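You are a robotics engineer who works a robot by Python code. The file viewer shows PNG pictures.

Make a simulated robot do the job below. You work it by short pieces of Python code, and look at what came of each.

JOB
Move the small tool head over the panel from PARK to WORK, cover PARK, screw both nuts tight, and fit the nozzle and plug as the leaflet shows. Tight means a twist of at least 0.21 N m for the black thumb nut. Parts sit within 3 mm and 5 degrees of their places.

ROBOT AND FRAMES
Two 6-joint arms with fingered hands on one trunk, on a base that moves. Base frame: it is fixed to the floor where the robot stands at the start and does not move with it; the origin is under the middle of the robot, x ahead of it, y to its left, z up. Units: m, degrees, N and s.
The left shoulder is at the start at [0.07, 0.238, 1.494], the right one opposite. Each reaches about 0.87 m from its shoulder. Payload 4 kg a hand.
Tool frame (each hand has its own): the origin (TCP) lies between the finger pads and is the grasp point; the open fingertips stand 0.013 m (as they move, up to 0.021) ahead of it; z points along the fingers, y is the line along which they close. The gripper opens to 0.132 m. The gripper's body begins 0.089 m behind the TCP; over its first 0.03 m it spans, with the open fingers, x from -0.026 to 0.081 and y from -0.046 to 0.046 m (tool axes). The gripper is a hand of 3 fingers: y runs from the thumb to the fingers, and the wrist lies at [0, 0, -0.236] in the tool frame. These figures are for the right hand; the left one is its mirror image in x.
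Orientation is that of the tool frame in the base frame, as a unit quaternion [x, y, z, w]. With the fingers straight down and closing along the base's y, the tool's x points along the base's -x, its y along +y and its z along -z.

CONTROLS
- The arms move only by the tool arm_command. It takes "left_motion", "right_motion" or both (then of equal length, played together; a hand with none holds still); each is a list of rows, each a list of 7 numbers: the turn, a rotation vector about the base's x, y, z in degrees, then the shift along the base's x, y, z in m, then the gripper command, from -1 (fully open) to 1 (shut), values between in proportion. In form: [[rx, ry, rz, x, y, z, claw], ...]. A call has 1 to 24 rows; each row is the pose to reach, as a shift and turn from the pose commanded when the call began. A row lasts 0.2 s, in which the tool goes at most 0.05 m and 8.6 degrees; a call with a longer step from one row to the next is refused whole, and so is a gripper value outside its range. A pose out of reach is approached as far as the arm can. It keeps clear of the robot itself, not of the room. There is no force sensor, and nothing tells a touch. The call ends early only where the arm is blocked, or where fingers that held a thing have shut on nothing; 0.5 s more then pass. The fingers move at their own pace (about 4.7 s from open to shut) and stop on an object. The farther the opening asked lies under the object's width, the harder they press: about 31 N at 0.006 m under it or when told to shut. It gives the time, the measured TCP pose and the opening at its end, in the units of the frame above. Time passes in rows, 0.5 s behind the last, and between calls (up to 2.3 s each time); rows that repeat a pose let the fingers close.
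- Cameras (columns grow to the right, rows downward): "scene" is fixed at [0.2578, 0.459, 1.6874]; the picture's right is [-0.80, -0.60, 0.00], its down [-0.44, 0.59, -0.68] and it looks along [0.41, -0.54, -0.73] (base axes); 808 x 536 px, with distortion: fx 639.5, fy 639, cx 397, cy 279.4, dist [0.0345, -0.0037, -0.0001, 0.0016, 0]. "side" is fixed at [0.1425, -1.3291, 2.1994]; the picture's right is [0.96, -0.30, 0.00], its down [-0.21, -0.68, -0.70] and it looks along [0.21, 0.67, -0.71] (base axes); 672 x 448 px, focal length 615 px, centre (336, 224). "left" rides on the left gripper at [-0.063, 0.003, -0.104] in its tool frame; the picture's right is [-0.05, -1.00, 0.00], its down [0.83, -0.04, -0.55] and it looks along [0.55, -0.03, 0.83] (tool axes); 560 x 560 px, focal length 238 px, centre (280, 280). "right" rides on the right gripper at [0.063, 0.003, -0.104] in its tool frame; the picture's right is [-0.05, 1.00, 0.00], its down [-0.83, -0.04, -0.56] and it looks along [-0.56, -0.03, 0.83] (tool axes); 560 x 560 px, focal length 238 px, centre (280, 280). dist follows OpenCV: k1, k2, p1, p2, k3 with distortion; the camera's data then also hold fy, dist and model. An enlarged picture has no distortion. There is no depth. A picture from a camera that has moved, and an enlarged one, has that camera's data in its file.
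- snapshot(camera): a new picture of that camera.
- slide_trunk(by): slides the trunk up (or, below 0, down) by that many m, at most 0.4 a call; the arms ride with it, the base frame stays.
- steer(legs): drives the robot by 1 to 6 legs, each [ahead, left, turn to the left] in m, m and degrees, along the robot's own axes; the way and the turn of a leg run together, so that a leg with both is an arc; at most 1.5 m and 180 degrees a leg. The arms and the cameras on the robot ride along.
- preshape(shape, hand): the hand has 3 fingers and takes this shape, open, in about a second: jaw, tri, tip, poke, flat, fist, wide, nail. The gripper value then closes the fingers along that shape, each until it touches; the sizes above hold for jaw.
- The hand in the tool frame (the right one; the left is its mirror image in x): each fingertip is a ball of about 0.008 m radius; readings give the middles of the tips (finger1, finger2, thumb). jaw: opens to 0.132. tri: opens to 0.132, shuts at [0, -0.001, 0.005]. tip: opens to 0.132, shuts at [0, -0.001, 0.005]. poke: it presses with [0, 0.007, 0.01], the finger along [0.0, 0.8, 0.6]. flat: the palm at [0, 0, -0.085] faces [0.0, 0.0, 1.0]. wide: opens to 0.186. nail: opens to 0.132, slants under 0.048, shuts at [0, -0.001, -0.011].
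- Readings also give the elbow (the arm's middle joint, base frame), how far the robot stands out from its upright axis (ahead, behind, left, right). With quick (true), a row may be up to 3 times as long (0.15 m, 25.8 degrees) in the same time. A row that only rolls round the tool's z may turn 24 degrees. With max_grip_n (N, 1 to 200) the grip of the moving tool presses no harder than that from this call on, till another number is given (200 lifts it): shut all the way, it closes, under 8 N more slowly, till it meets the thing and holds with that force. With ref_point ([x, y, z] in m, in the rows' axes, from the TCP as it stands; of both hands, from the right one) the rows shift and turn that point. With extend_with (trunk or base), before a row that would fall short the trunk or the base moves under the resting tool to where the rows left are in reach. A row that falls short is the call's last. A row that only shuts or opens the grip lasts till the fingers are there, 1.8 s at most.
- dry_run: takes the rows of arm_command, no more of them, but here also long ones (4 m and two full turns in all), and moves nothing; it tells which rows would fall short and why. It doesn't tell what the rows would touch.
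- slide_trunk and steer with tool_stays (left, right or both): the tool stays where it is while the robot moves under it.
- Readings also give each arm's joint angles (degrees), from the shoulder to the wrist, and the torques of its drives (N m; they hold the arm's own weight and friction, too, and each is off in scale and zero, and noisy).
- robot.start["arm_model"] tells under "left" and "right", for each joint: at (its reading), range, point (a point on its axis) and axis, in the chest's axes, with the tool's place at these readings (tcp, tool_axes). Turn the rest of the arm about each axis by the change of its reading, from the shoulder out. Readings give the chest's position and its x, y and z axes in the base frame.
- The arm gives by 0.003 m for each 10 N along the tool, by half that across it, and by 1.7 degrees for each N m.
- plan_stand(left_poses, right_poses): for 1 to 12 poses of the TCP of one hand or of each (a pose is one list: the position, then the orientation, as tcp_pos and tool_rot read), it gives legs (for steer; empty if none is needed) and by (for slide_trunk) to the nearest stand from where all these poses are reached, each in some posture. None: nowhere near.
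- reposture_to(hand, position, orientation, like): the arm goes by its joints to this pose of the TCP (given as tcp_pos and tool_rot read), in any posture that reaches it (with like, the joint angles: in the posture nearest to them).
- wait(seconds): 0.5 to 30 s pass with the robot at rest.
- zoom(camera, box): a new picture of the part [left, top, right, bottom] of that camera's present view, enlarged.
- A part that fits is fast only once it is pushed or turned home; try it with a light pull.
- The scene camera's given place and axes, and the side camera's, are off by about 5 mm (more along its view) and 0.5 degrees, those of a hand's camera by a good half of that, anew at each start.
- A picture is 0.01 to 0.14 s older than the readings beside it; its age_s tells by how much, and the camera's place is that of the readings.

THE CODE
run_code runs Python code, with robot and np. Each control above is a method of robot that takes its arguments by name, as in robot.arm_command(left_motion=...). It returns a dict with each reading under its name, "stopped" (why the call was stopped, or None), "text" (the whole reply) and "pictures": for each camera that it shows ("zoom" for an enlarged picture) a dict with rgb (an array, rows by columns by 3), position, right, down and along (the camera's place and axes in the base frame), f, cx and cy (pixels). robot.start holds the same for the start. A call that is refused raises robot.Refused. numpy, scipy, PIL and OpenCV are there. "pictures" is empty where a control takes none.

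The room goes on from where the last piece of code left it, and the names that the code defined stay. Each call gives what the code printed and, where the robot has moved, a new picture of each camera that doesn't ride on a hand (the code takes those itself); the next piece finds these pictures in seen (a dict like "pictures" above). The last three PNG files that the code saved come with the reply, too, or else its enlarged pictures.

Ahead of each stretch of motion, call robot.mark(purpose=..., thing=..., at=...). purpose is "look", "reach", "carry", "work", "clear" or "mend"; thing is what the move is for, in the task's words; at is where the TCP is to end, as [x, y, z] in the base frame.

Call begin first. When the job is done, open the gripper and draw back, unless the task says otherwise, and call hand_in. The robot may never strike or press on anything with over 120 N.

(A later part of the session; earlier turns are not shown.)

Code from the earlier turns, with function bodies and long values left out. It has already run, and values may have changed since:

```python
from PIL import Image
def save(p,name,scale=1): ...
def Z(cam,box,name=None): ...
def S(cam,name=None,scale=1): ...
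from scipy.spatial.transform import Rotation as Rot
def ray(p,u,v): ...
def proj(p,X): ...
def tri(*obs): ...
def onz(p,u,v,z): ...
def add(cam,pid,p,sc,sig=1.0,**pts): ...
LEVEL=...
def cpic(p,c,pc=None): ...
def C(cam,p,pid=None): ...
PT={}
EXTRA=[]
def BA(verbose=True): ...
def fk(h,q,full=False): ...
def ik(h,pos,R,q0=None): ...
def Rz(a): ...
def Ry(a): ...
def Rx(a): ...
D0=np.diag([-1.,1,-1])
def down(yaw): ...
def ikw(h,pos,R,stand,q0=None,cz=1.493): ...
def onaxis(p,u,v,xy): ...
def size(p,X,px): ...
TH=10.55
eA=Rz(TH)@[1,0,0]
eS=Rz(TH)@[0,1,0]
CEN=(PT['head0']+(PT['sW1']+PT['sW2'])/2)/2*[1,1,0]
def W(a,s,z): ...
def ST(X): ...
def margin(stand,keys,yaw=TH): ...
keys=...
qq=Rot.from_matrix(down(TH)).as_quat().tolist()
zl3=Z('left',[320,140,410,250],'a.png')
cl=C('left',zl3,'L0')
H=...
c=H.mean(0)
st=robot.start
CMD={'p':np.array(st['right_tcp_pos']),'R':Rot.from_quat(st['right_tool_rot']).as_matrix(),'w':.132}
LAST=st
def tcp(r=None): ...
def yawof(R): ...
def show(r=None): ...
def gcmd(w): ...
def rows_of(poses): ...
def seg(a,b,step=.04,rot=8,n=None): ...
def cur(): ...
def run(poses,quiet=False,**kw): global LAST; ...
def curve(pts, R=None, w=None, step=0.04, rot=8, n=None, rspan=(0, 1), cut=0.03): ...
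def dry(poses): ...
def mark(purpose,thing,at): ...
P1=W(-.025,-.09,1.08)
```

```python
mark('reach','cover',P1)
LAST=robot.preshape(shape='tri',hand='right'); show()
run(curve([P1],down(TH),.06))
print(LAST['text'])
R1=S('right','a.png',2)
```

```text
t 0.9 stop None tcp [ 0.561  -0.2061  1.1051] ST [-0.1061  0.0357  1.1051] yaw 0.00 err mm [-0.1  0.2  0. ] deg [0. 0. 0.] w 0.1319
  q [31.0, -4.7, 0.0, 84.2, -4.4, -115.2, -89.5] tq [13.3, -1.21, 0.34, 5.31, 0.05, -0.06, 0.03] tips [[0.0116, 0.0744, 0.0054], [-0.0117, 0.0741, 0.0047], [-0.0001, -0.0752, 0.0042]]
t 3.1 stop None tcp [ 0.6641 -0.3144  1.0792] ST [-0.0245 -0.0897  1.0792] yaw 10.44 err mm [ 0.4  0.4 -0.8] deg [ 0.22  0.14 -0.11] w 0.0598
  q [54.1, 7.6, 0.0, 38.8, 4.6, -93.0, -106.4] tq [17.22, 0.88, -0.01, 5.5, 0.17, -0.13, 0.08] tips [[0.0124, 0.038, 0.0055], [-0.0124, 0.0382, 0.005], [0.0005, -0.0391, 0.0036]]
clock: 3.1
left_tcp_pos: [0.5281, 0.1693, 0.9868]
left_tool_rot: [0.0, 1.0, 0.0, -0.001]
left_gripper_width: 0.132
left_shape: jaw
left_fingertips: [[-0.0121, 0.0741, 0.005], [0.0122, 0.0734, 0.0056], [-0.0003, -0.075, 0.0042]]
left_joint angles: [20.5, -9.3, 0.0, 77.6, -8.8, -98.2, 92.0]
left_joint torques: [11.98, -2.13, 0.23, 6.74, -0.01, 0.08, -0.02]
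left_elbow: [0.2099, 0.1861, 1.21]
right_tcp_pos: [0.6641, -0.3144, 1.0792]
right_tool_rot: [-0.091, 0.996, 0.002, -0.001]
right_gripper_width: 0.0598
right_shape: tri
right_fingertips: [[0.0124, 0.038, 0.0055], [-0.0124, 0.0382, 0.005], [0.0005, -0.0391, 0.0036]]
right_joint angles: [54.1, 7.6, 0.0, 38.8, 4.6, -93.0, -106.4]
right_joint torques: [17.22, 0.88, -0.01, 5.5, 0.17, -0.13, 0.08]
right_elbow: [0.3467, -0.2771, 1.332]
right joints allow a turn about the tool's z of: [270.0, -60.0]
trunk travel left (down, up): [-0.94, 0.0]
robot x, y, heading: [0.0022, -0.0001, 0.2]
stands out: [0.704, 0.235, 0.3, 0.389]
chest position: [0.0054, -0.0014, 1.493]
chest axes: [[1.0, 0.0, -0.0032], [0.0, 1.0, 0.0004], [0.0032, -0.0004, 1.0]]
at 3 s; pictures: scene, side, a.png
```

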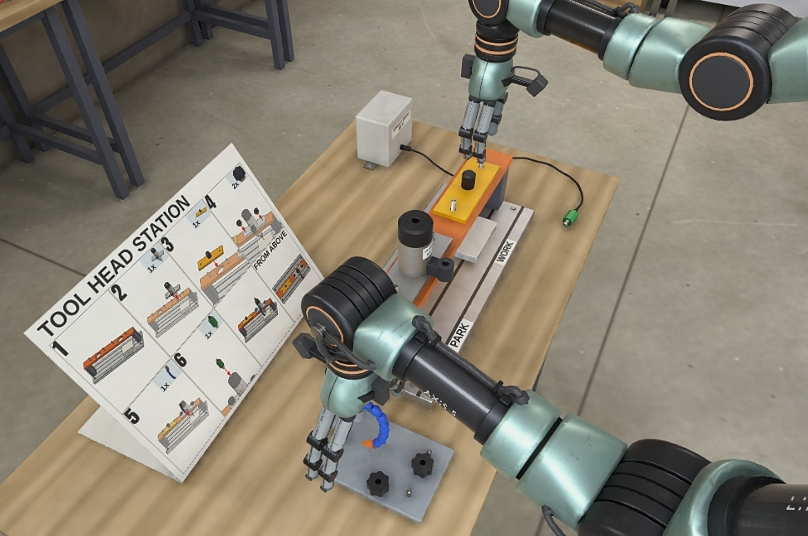

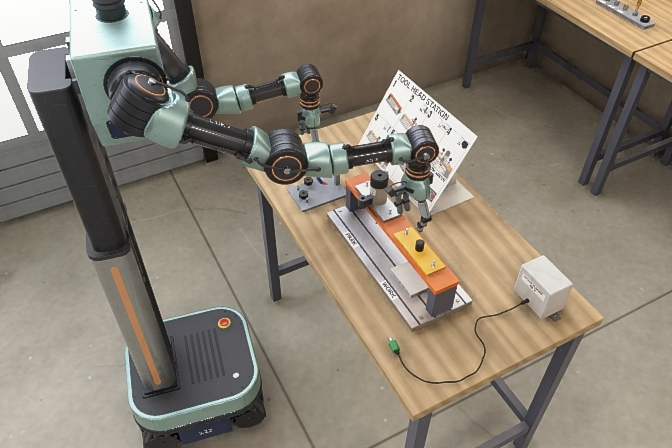

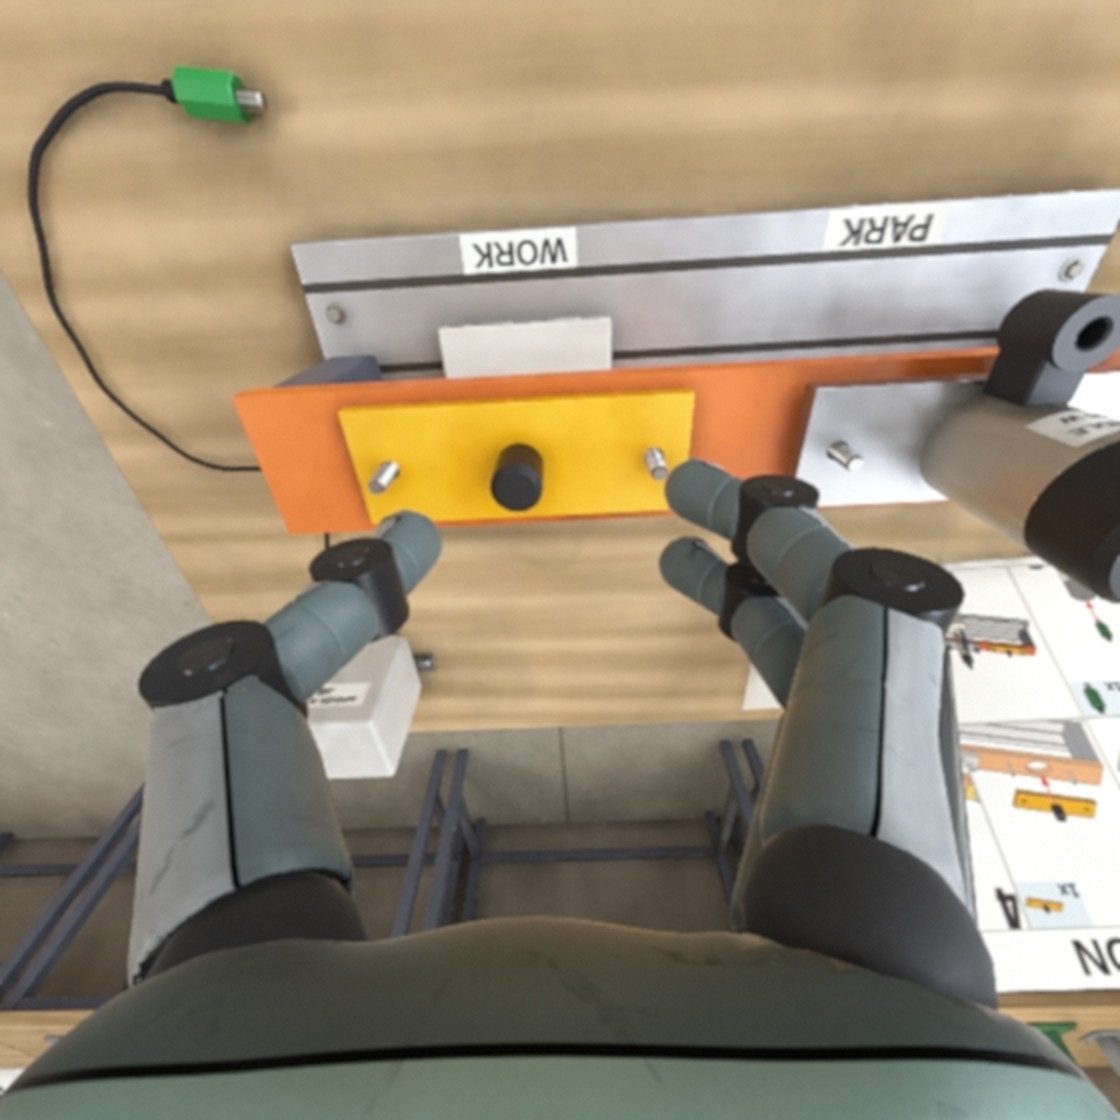

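```python
r1a=Z('right',[110,125,290,305]); save(r1a,'a.png',2)
r1b=Z('right',[305,160,455,310]); save(r1b,'b.png',2)
r1c=Z('right',[460,100,560,200]); save(r1c,'c.png',2)
r1d=Z('right',[70,10,150,90]); T1=tcp()
```

```text
at 3 s; pictures: a.png, b.png, c.png
```

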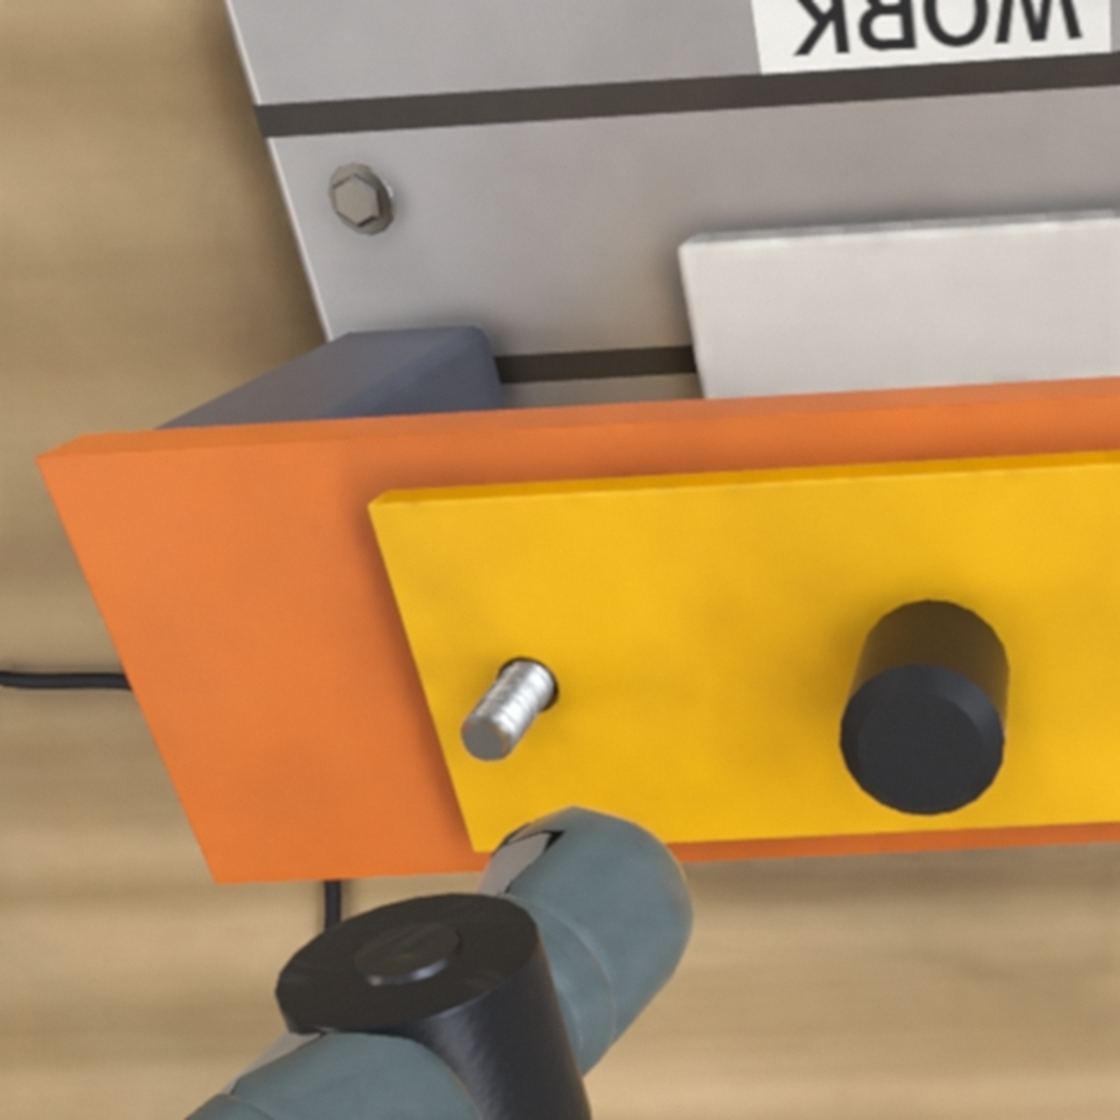

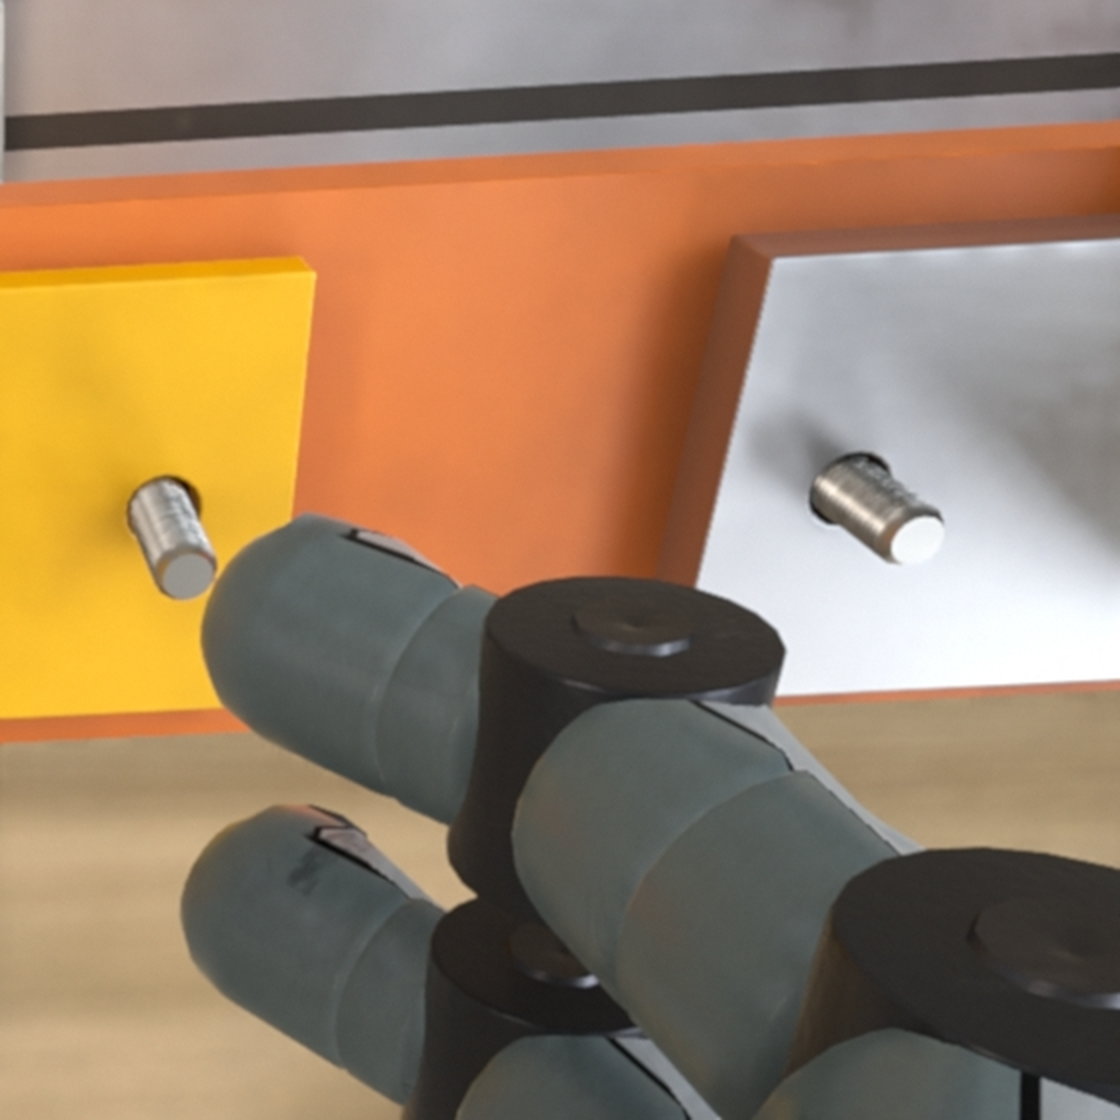

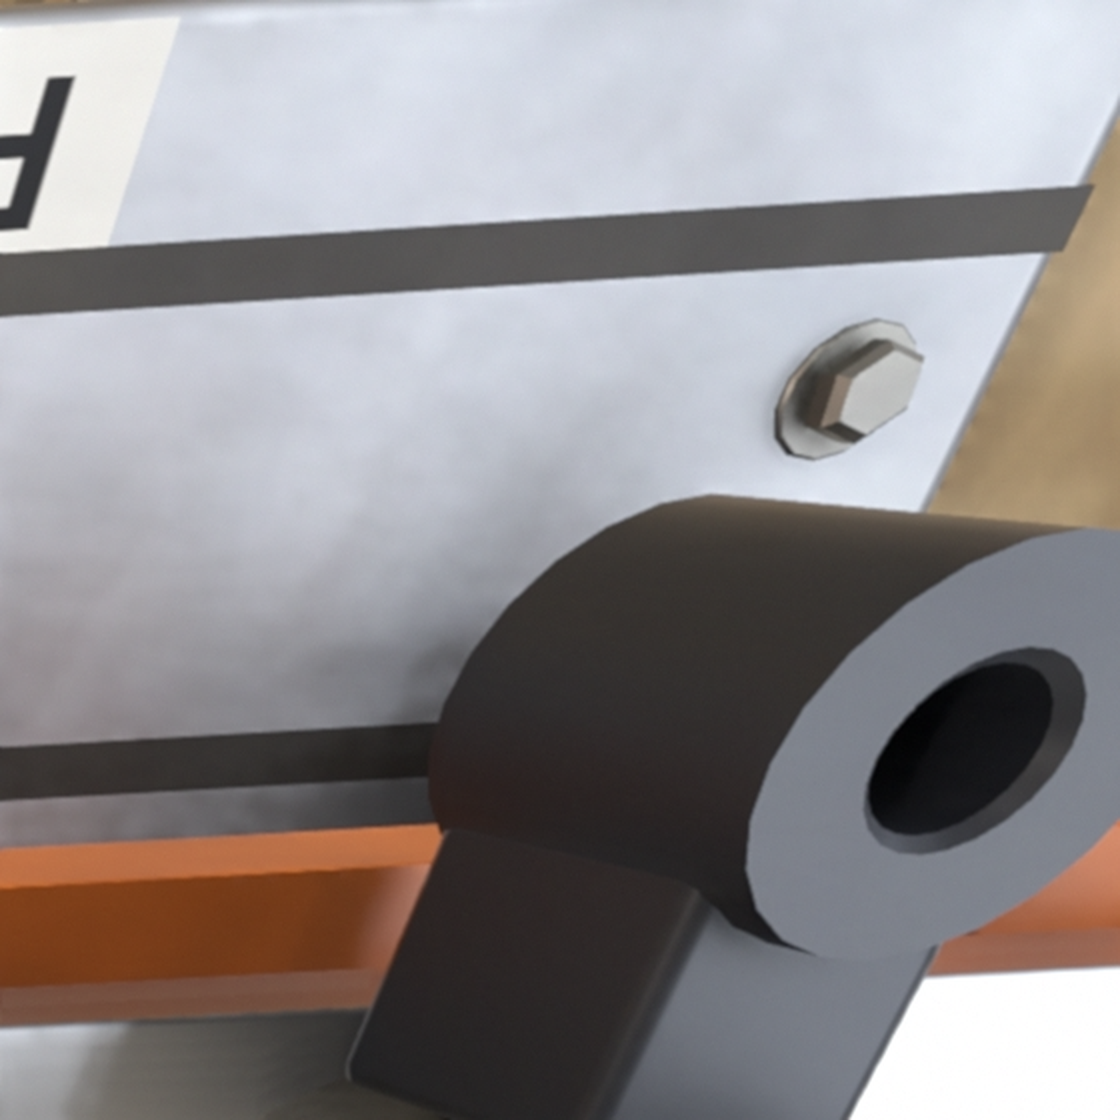

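```python
add('right','R1',r1a,2,boltW=(355,201),slotWa=(253,105),slotWb=(264,138),beamFR=(37,460),beamBR=(216,883),cvFR=(368,505),cvBR=(475,852),sW2=(486,740),knob0=(921,752))
add('right','R1',r1b,2,sW1=(187,577),sP2=(918,540),cvFL=(317,272),hpFR0=(773,259))
add('right','R1',r1c,2,boltP=(882,392),slotPa=(1094,184),slotPb=(1063,251),hold0=(974,753))
BA()
mark('reach','cover',P1)
LAST=robot.steer(legs=[[0,0,32]],tool_stays='right'); print(LAST['text']); show()
```

```text
cost 22.741902275569117 249 129
scene [-0.11    0.056  -0.1177] [2.2864 1.2065 2.1428]
side [0.0243 0.076  0.0118] [ 0.9605  3.7069 -0.4437]
left [-0.0116 -0.0308 -0.0483] [ 0.0411 -2.3494 -1.8146]
right [ 0.1324 -0.0516  0.0156] [ 0.871  -1.1533 -2.2909]
beamBR [ 0.7536 -0.4559  0.9533] [1.9 1.6 1.9]
beamFL [0.5903 0.0114 0.9533] [1.6 1.6 1.9]
beamFR [ 0.679  -0.469   0.9534] [1.8 1.6 1.9]
boltP [ 0.5706 -0.0047  0.8433] [1.7 1.5 2. ]
boltW [ 0.6549 -0.4609  0.8432] [1.9 1.6 2. ]
cvBL [ 0.7057 -0.2432  0.9612] [1.7 1.5 1.9]
cvBR [ 0.7358 -0.4055  0.9614] [1.8 1.6 1.9]
cvFL [ 0.647  -0.2536  0.9613] [1.6 1.5 1.9]
cvFR [ 0.677  -0.4163  0.9614] [1.8 1.6 1.9]
head0 [ 0.6516 -0.1141  1.0597] [1.6 1.4 1.8]
hex0 [0.5702 0.1259 0.9705] [1.7 1.5 1.9]
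hold0 [ 0.6006 -0.1233  0.9935] [1.6 1.4 1.8]
hpBR0 [ 0.696  -0.1899  0.9652] [1.7 1.5 1.9]
hpFL0 [ 0.6078 -0.0375  0.9652] [1.7 1.6 1.9]
hpFR0 [ 0.6376 -0.2007  0.9653] [1.6 1.4 1.9]
knob0 [ 0.6917 -0.3294  0.9929] [1.7 1.5 1.9]
nutA [0.5119 0.1588 0.8512] [1.8 1.6 2.1]
nutB [0.4794 0.099  0.8511] [1.7 1.5 2.1]
pegA [0.4723 0.1405 0.8446] [1.8 1.6 2.1]
pegB [0.4843 0.0756 0.8447] [1.7 1.5 2.1]
plugtip0 [ 0.5558 -0.4922  0.8273] [2.  2.3 2.9]
sP2 [ 0.6637 -0.1787  0.9824] [1.6 1.4 1.9]
sW1 [ 0.6798 -0.2652  0.9823] [1.6 1.5 1.9]
sW2 [ 0.7036 -0.3947  0.9823] [1.8 1.6 1.9]
slotPa [0.55   0.0087 0.8384] [1.7 1.5 2. ]
slotPb [0.5558 0.01   0.8384] [1.7 1.5 2. ]
slotWa [ 0.6406 -0.4809  0.8384] [1.9 1.6 2. ]
slotWb [ 0.6463 -0.4799  0.8384] [1.9 1.6 2. ]
tip0 [0.5682 0.1248 0.8451] [1.8 1.5 2.2]
clock: 8.4
left_tcp_pos: [0.3541, 0.4282, 0.9866]
left_tool_rot: [-0.282, 0.959, 0.0, -0.002]
left_gripper_width: 0.132
left_shape: jaw
left_fingertips: [[-0.0121, 0.0741, 0.005], [0.0122, 0.0734, 0.0056], [-0.0003, -0.075, 0.0042]]
left_joint angles: [20.8, -9.2, 0.0, 77.1, -8.6, -98.0, 92.1]
left_joint torques: [12.41, -2.62, 0.2, 6.35, -0.01, 0.08, -0.05]
left_elbow: [0.0775, 0.2705, 1.2087]
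right_tcp_pos: [0.6675, -0.3069, 1.0808]
right_tool_rot: [-0.099, 0.995, 0.0, 0.0]
right_gripper_width: 0.0598
right_shape: tri
right_fingertips: [[0.0124, 0.038, 0.0055], [-0.0124, 0.0382, 0.005], [0.0005, -0.0391, 0.0036]]
right_joint angles: [-3.7, 67.8, 0.0, 79.3, 68.6, -82.2, -78.7]
right_joint torques: [5.56, 14.21, 0.38, 2.17, 0.15, 0.04, 0.06]
right_elbow: [0.3682, -0.399, 1.3712]
trunk travel left (down, up): [-0.94, 0.0]
robot x, y, heading: [0.0046, 0.0005, 32.9]
stands out: [0.616, 0.256, 0.298, 0.691]
chest position: [0.0046, -0.0008, 1.493]
chest axes: [[0.8416, 0.5402, -0.0022], [-0.5401, 0.8416, 0.0015], [0.0027, -0.0001, 1.0]]
t 8.4 stop None tcp [ 0.6675 -0.3069  1.0808] ST [-0.0198 -0.0829  1.0808] yaw 11.36 err mm [3.8 7.9 0.8] deg [ 0.   -0.    0.81] w 0.0598
  q [-3.7, 67.8, 0.0, 79.3, 68.6, -82.2, -78.7] tq [5.56, 14.21, 0.38, 2.17, 0.15, 0.04, 0.06] tips [[0.0124, 0.038, 0.0055], [-0.0124, 0.0382, 0.005], [0.0005, -0.0391, 0.0036]]
at 8 s; pictures: scene, side
```

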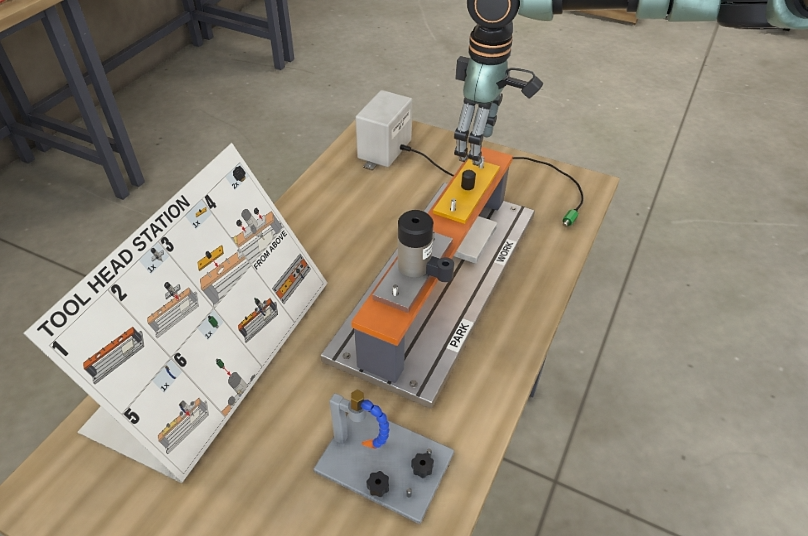

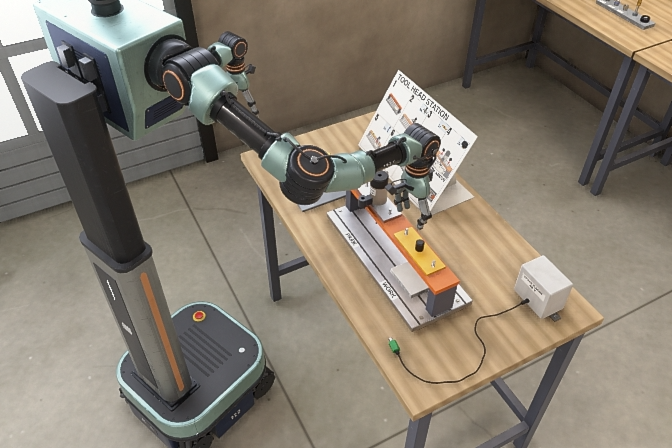

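```python
from PIL import ImageDraw
def sync():
    p,R=tcp(); CMD.update(p=p,R=R)
sync()
def overlay(cam,p,pts,name,scale=2,pid=None,circles=()):
    q=C(cam,p,pid); im=Image.fromarray(p['rgb']); im=im.resize((int(im.width*scale),int(im.height*scale)),Image.LANCZOS); d=ImageDraw.Draw(im)
    for X in pts:
        if (np.array(X)-q['position'])@q['along']<=0: continue
        u,v=proj(q,X)*scale; d.line([u-5,v,u+5,v],fill='red'); d.line([u,v-5,u,v+5],fill='red')
    for Xs in circles:
        for u,v in proj(q,Xs)*scale: d.ellipse([u-1,v-1,u+1,v+1],fill='lime')
    if name: im.save(name)
    return im
def sphere(q,X,r,n=40):
    d=X-q['position']; L=np.linalg.norm(d); d/=L; a=np.cross(d,[.3,.5,.8]); a/=np.linalg.norm(a); b=np.cross(d,a)
    rr=r/np.sqrt(1-(r/L)**2); return np.array([X+rr*(a*np.cos(t)+b*np.sin(t)) for t in np.linspace(0,2*np.pi,n,endpoint=False)])
def circ(X,r,n=36,R=np.eye(3)): return np.array([X+r*R@[np.cos(t),np.sin(t),0] for t in np.linspace(0,2*np.pi,n,endpoint=False)])
def tips(): p,R=tcp(); return [p+R@np.array(t) for t in LAST['right_fingertips']]
r2a=Z('right',[160,130,440,410]); T2=tcp()
overlay('right',r2a,PT.values(),'a.png',2,circles=[sphere(C('right',r2a),t,.008) for t in tips()])
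zs9=Z('scene',[315,275,455,405]); overlay('scene',zs9,PT.values(),'b.png',1.5)
zs10=Z('scene',[310,375,420,460]); overlay('scene',zs10,PT.values(),'c.png',1.5)
```

```text
at 8 s; pictures: a.png, b.png, c.png
```

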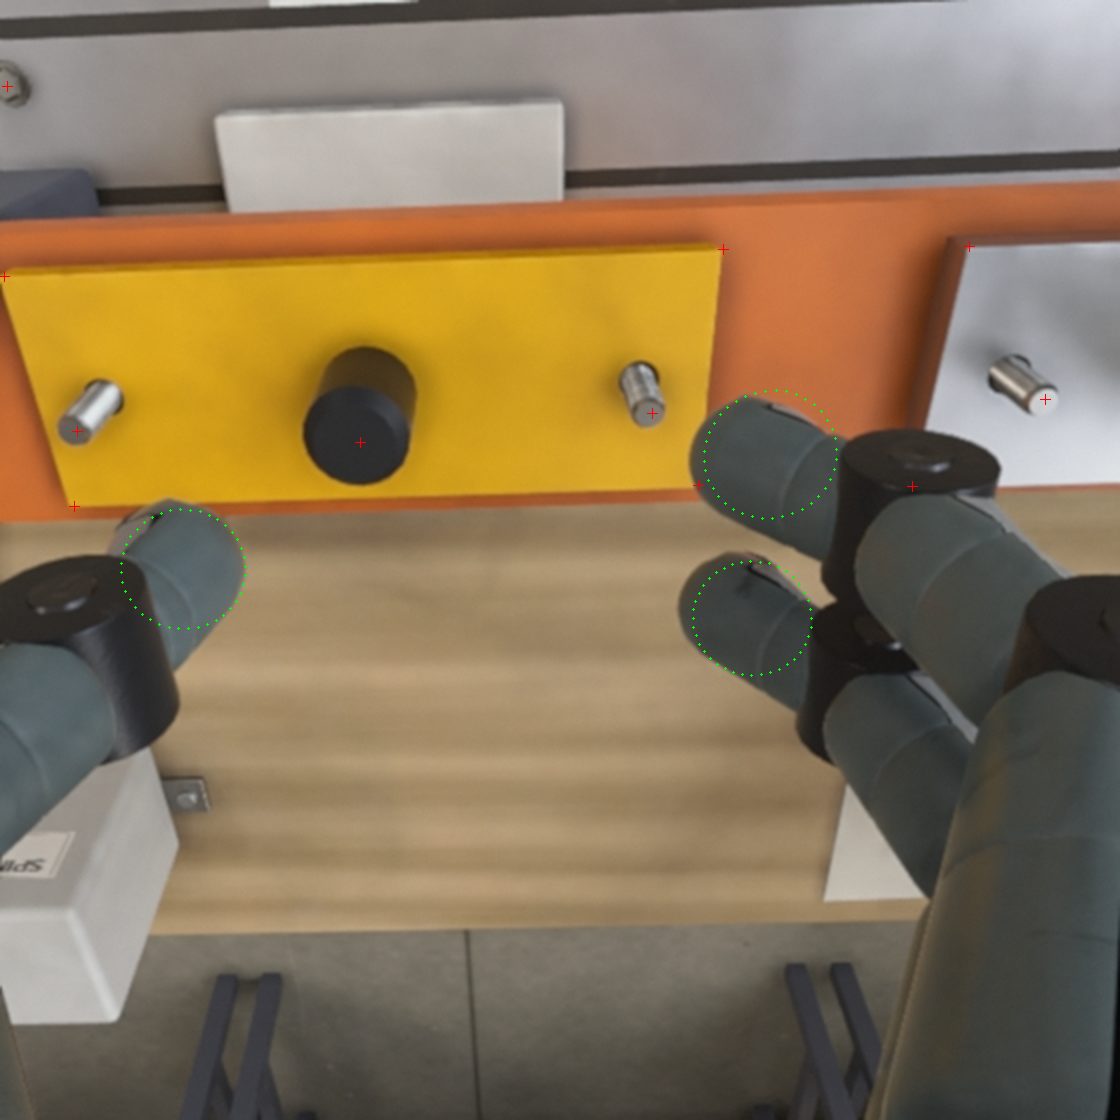

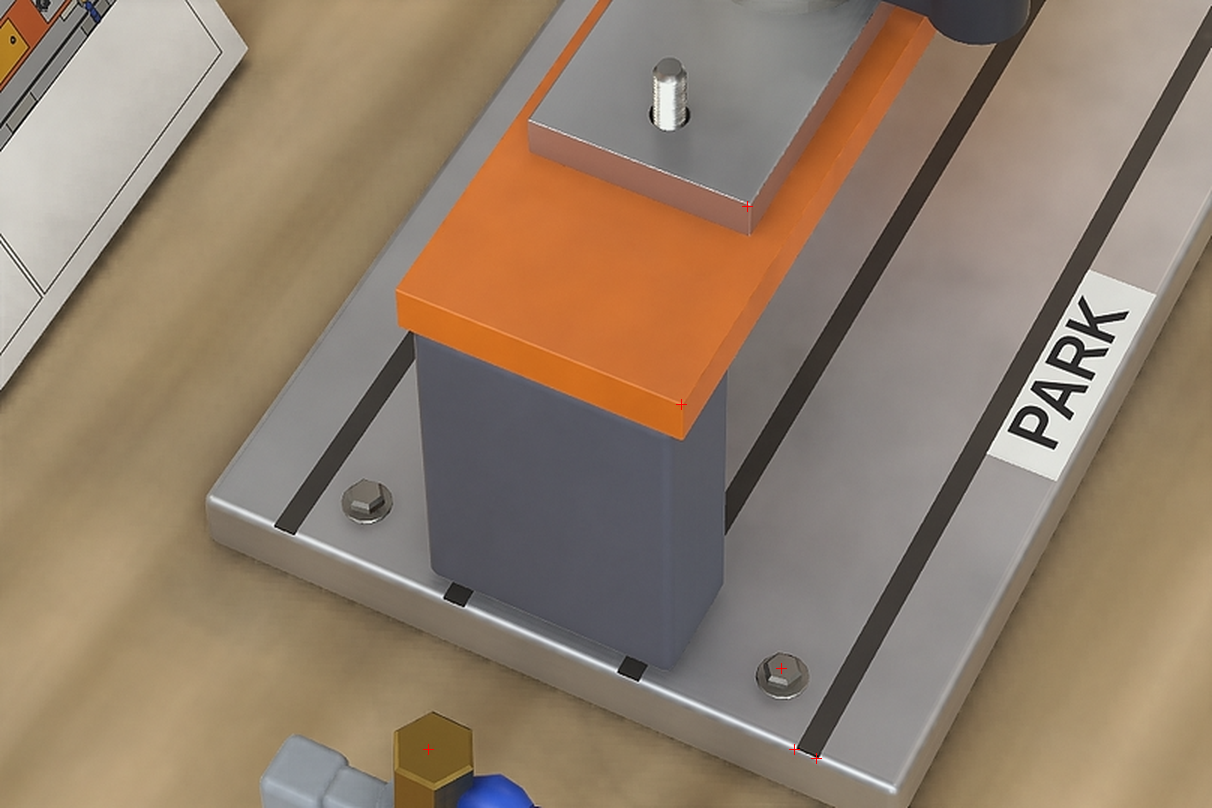

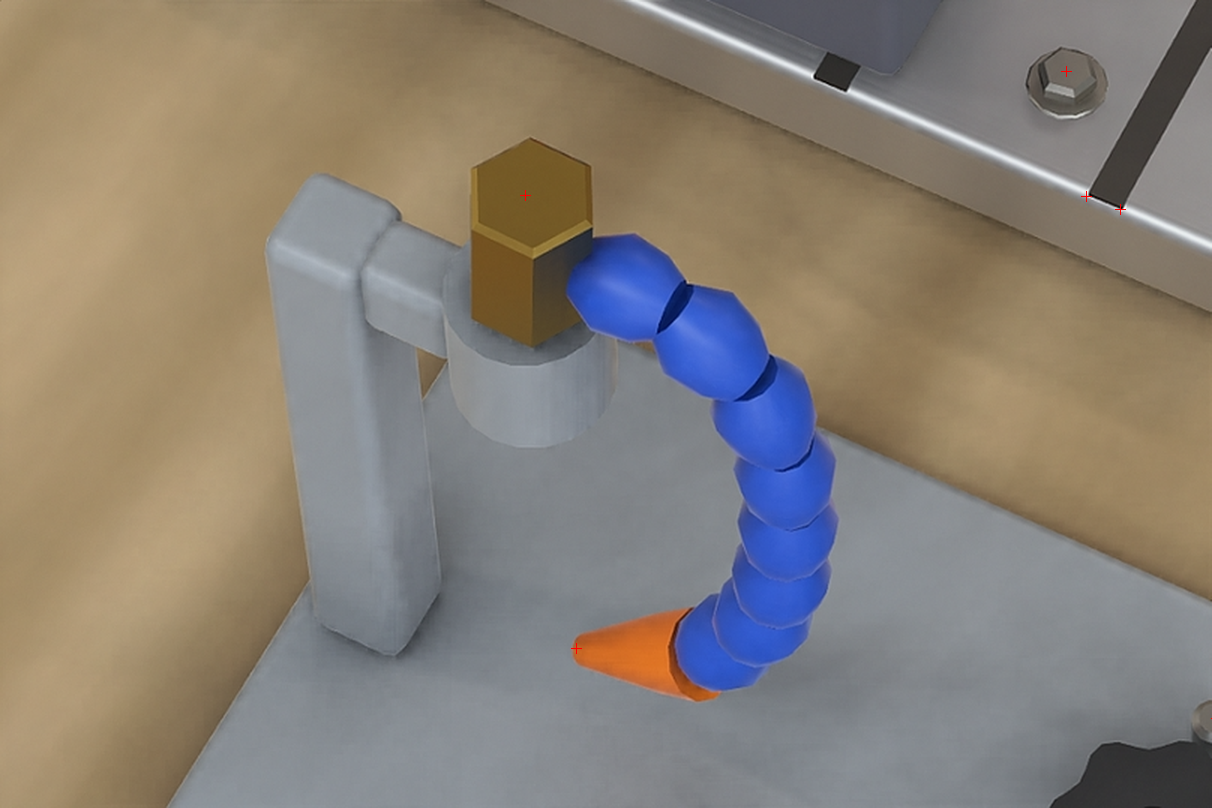

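```python
add('scene',None,zs9,1.5,sP1=(669,66),hpFL0=(750,206),beamFL=(683,405),boltP=(782,668),slotPa=(817,757),slotPb=(797,749))
add('scene',None,zs10,1.5,hex0=(532,194))
add('right','R2',r2a,2,sW2=(75,431),sW1=(648,413),sP2=(1045,400),knob0=(356,442),cvFL=(722,249),hpFR0=(968,246),cvBR=(71,506))
LEVEL[2].append('sP1')
def tipcon(p,Xs,uv,sig):
    Xs=np.array(Xs); uv=np.array(uv)
    return lambda P,cc,pc: ((proj(cpic(p,cc['right']),Xs)-uv)/sig).ravel()
EXTRA.append(tipcon(r2a,tips(),np.array([(756,456),(739,611),(182,565)])/2,2.5))
BA(verbose=['knob0'])
def refit():
    global TH,eA,eS,CEN
    d=(PT['beamFL']-PT['beamFR'])+(PT['sP1']-PT['sW2'])+(PT['boltP']-PT['boltW'])+(PT['slotPa']-PT['slotWa'])
    TH=np.degrees(np.arctan2(-d[0],d[1])); eA=Rz(TH)@[1,0,0]; eS=Rz(TH)@[0,1,0]
    CEN=np.mean([PT[n] for n in('sP1','sP2','sW1','sW2')],0)*[1,1,0]
    print('TH',TH,'CEN',CEN,'zstud',PT['sW1'][2])
refit()
for n in('sP1','sP2','sW1','sW2','knob0','head0','hold0','hex0'): print(n,ST(PT[n]))
K=PT['knob0'].copy(); K[2]=.983
mark('reach','cover',K)
run(curve([K+[0,0,.04],K],down(TH),.04,step=.03,rspan=(0,.6)))
R3=S('right'); r3a=Z('right',[100,120,460,480]); T3=tcp()
overlay('right',r3a,PT.values(),'a.png',2)
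Z('scene',[420,110,530,220],'b.png');
```

```text
cost 28.70240927764835 290 138
scene [-0.1188  0.1236 -0.1448] [0.9418 0.6651 0.9291]
side [0.0228 0.0769 0.0087] [ 0.3454  2.2361 -0.2867]
left [ 0.1318 -0.1352 -0.037 ] [ 0.0164 -0.52   -2.9542]
right [ 0.1523 -0.0663  0.0075] [ 1.99   -0.5557 -3.628 ]
knob0 [ 0.6913 -0.3287  0.9944] [0.8 0.6 1.2]
TH 10.453119956870005 CEN [ 0.6714 -0.2213  0.    ] zstud 0.983780909049077
sP1 [0.0003 0.1752 0.9838]
sP2 [-0.0001  0.0442  0.9838]
sW1 [ 0.     -0.0439  0.9838]
sW2 [-0.0001 -0.1755  0.9838]
knob0 [ 0.0001 -0.1092  0.9944]
head0 [-0.0002  0.1099  1.0611]
hold0 [-0.0521  0.1101  0.995 ]
hex0 [-0.0372  0.36    0.9721]
t 10.6 stop None tcp [ 0.6914 -0.3286  0.9833] ST [ 0.0002 -0.1092  0.9833] yaw 10.78 err mm [0.1 0.1 0.3] deg [-0.34 -0.03  0.33] w 0.0404
  q [12.5, 50.4, 0.0, 53.7, 49.7, -78.6, -95.7] tq [7.94, 12.29, 0.12, 2.73, -0.05, -0.15, 0.02] tips [[0.0122, 0.0282, 0.005], [-0.0121, 0.0283, 0.0052], [0.0003, -0.0286, 0.0041]]
at 11 s; pictures: scene, side, a.png, b.png
```

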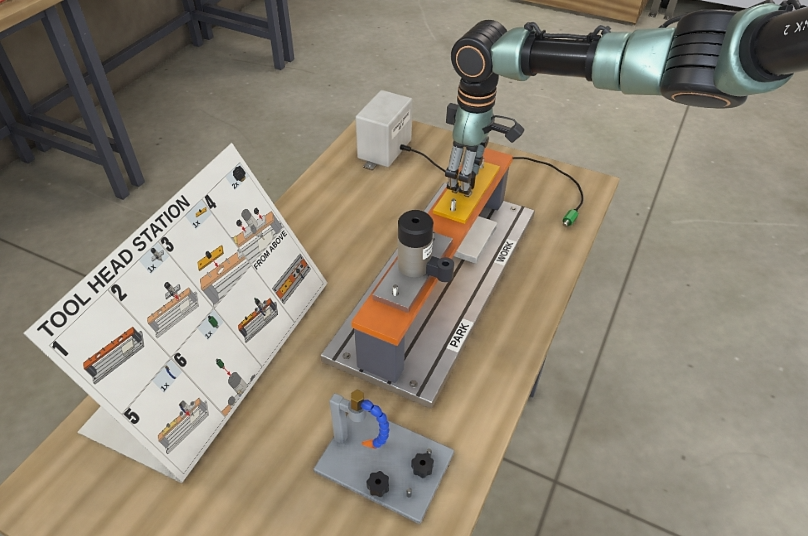

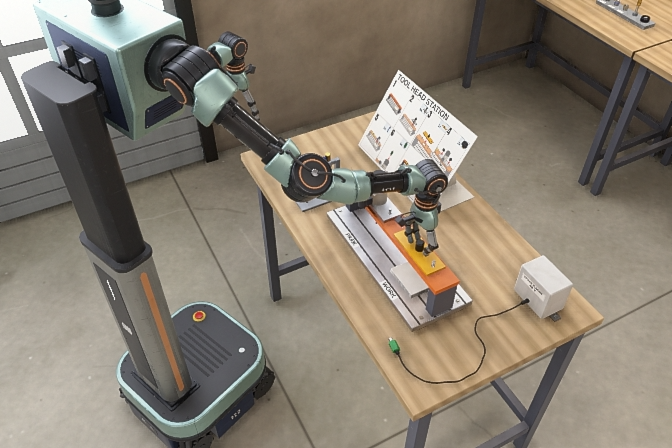

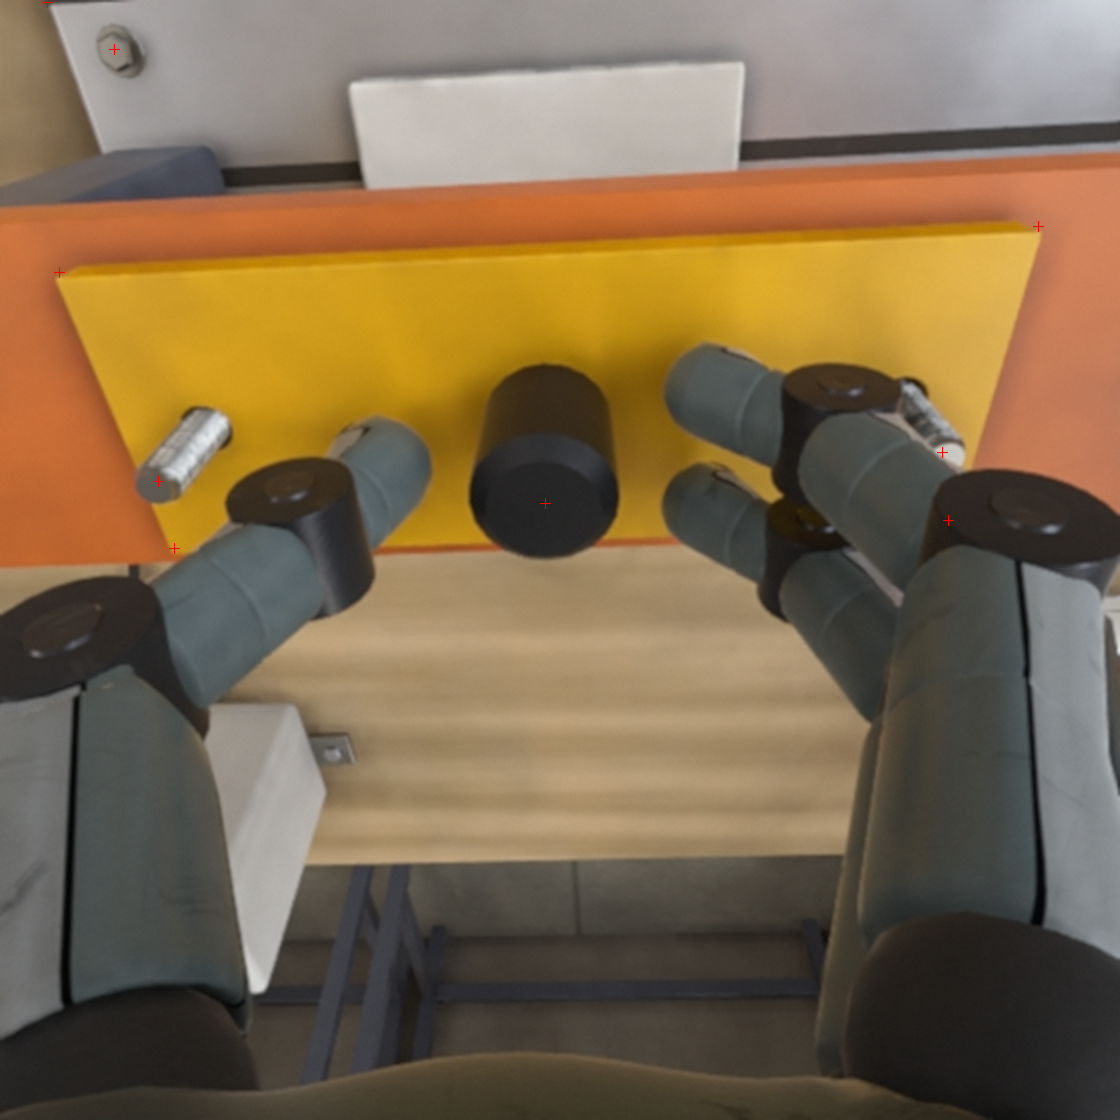

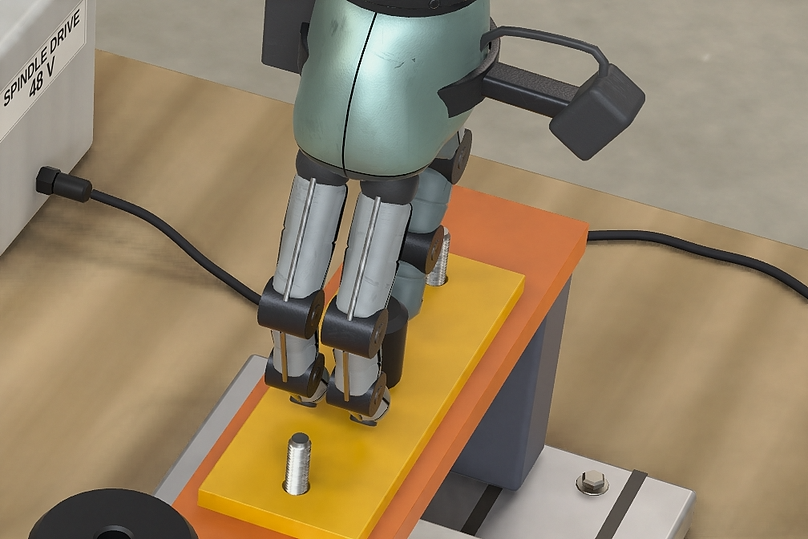

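```python
add('right','R3',r3a,2,sW2=(154,487),knob0=(545,509),cvFL=(1039,233),cvFR=(57,279),boltW=(115,50))
BA(verbose=['knob0']); refit()
def grip(w=0,n=1,shift=(0,0,0),**kw):
    p,R,_=cur(); return run([(p+np.array(shift),R,w)]*n,**kw)
mark('reach','cover',CMD['p']-.0017*eS)
grip(0,2,shift=-.0017*eS,max_grip_n=22)
TG=tcp()
r4a=Z('right',[100,120,460,480]); overlay('right',r4a,PT.values(),'a.png',2)
```

```text
cost 31.988360599830532 306 144
scene [-0.0974  0.0776 -0.1172] [1.5269 0.7091 1.13  ]
side [ 0.0388  0.099  -0.0265] [0.0074 2.5485 0.2699]
left [ 0.1671 -0.1354 -0.0485] [ 0.1577 -0.5691 -3.2051]
right [ 0.0835 -0.0468 -0.0063] [ 1.9722 -0.6922 -3.5953]
knob0 [ 0.6915 -0.3286  0.9947] [0.8 0.5 1.2]
TH 10.462251834110246 CEN [ 0.6716 -0.2213  0.    ] zstud 0.9840917070604311
t 11.5 stop None tcp [ 0.693  -0.3301  0.9834] ST [ 0.0012 -0.1109  0.9834] yaw 10.67 err mm [1.4 0.3 0.4] deg [-0.35  0.08  0.22] w 0.0214
  q [12.6, 50.5, 0.0, 53.4, 49.8, -78.6, -95.9] tq [7.27, 12.59, 0.13, 3.4, 0.07, -0.07, 0.02] tips [[0.0121, 0.0196, 0.0058], [-0.0123, 0.0189, 0.005], [-0.0002, -0.0186, 0.0043]]
at 11 s; pictures: scene, side, a.png
```

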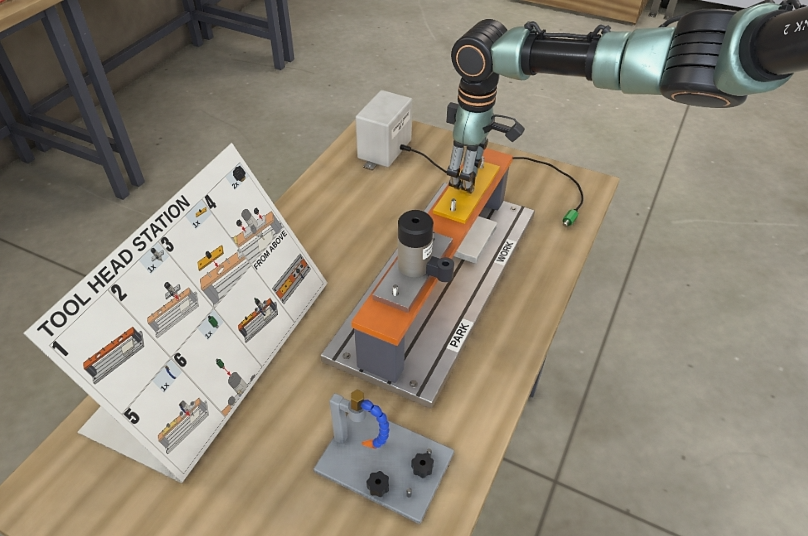

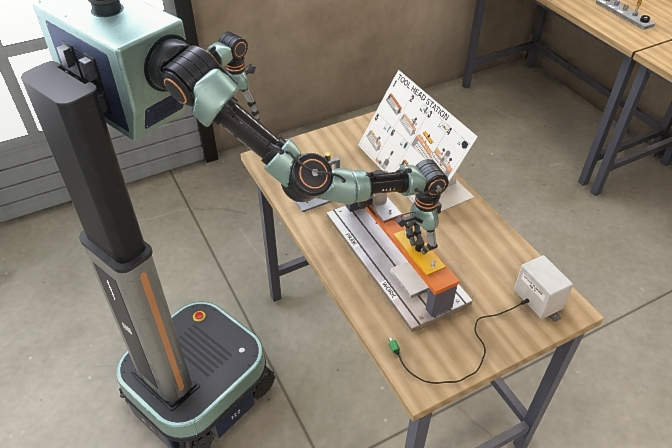

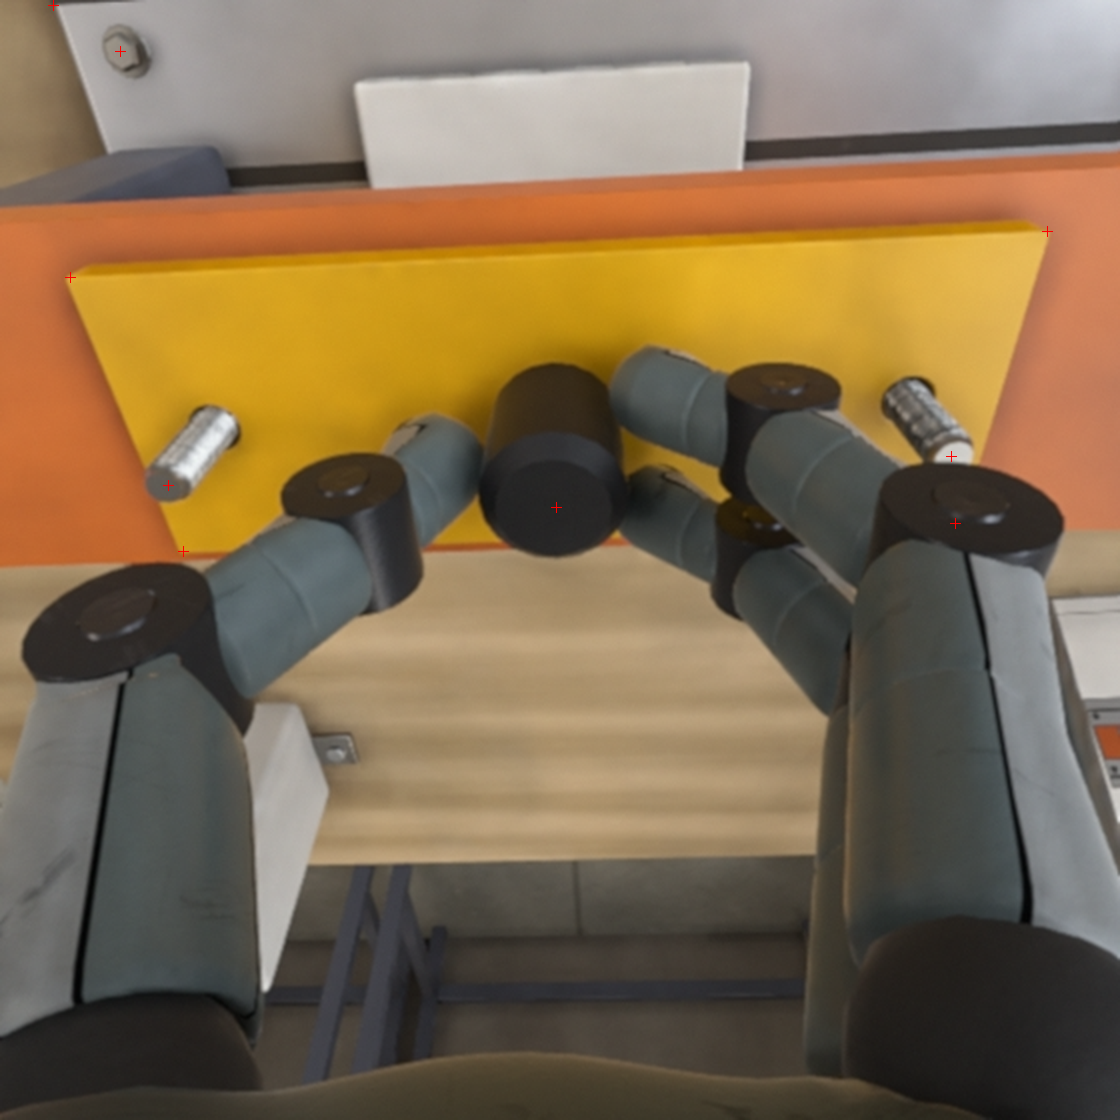

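```python
zs11=Z('side',[420,165,490,225],'b.png')
mark('carry','cover',W(-.16,0,.85))
p=CMD['p']+.0008*eA
run(curve([p+[0,0,.002],p+[0,0,.045]],step=.012))
r5a=Z('right',[100,120,460,480]); overlay('right',r5a,PT.values(),'a.png',2)
```

```text
t 13.0 stop None tcp [ 0.6921 -0.3316  1.0268] ST [ 0.0001 -0.1122  1.0268] yaw 10.67 err mm [-0.3 -1.4 -1.2] deg [-0.35  0.08  0.22] w 0.0151
  q [8.5, 56.3, 0.0, 62.3, 55.6, -82.8, -90.9] tq [8.22, 14.63, 0.03, 3.09, 0.07, -0.11, -0.02] tips [[0.0114, 0.017, 0.0057], [-0.0122, 0.013, 0.004], [0.0009, -0.0154, 0.0032]]
at 13 s; pictures: scene, side, b.png, a.png
```

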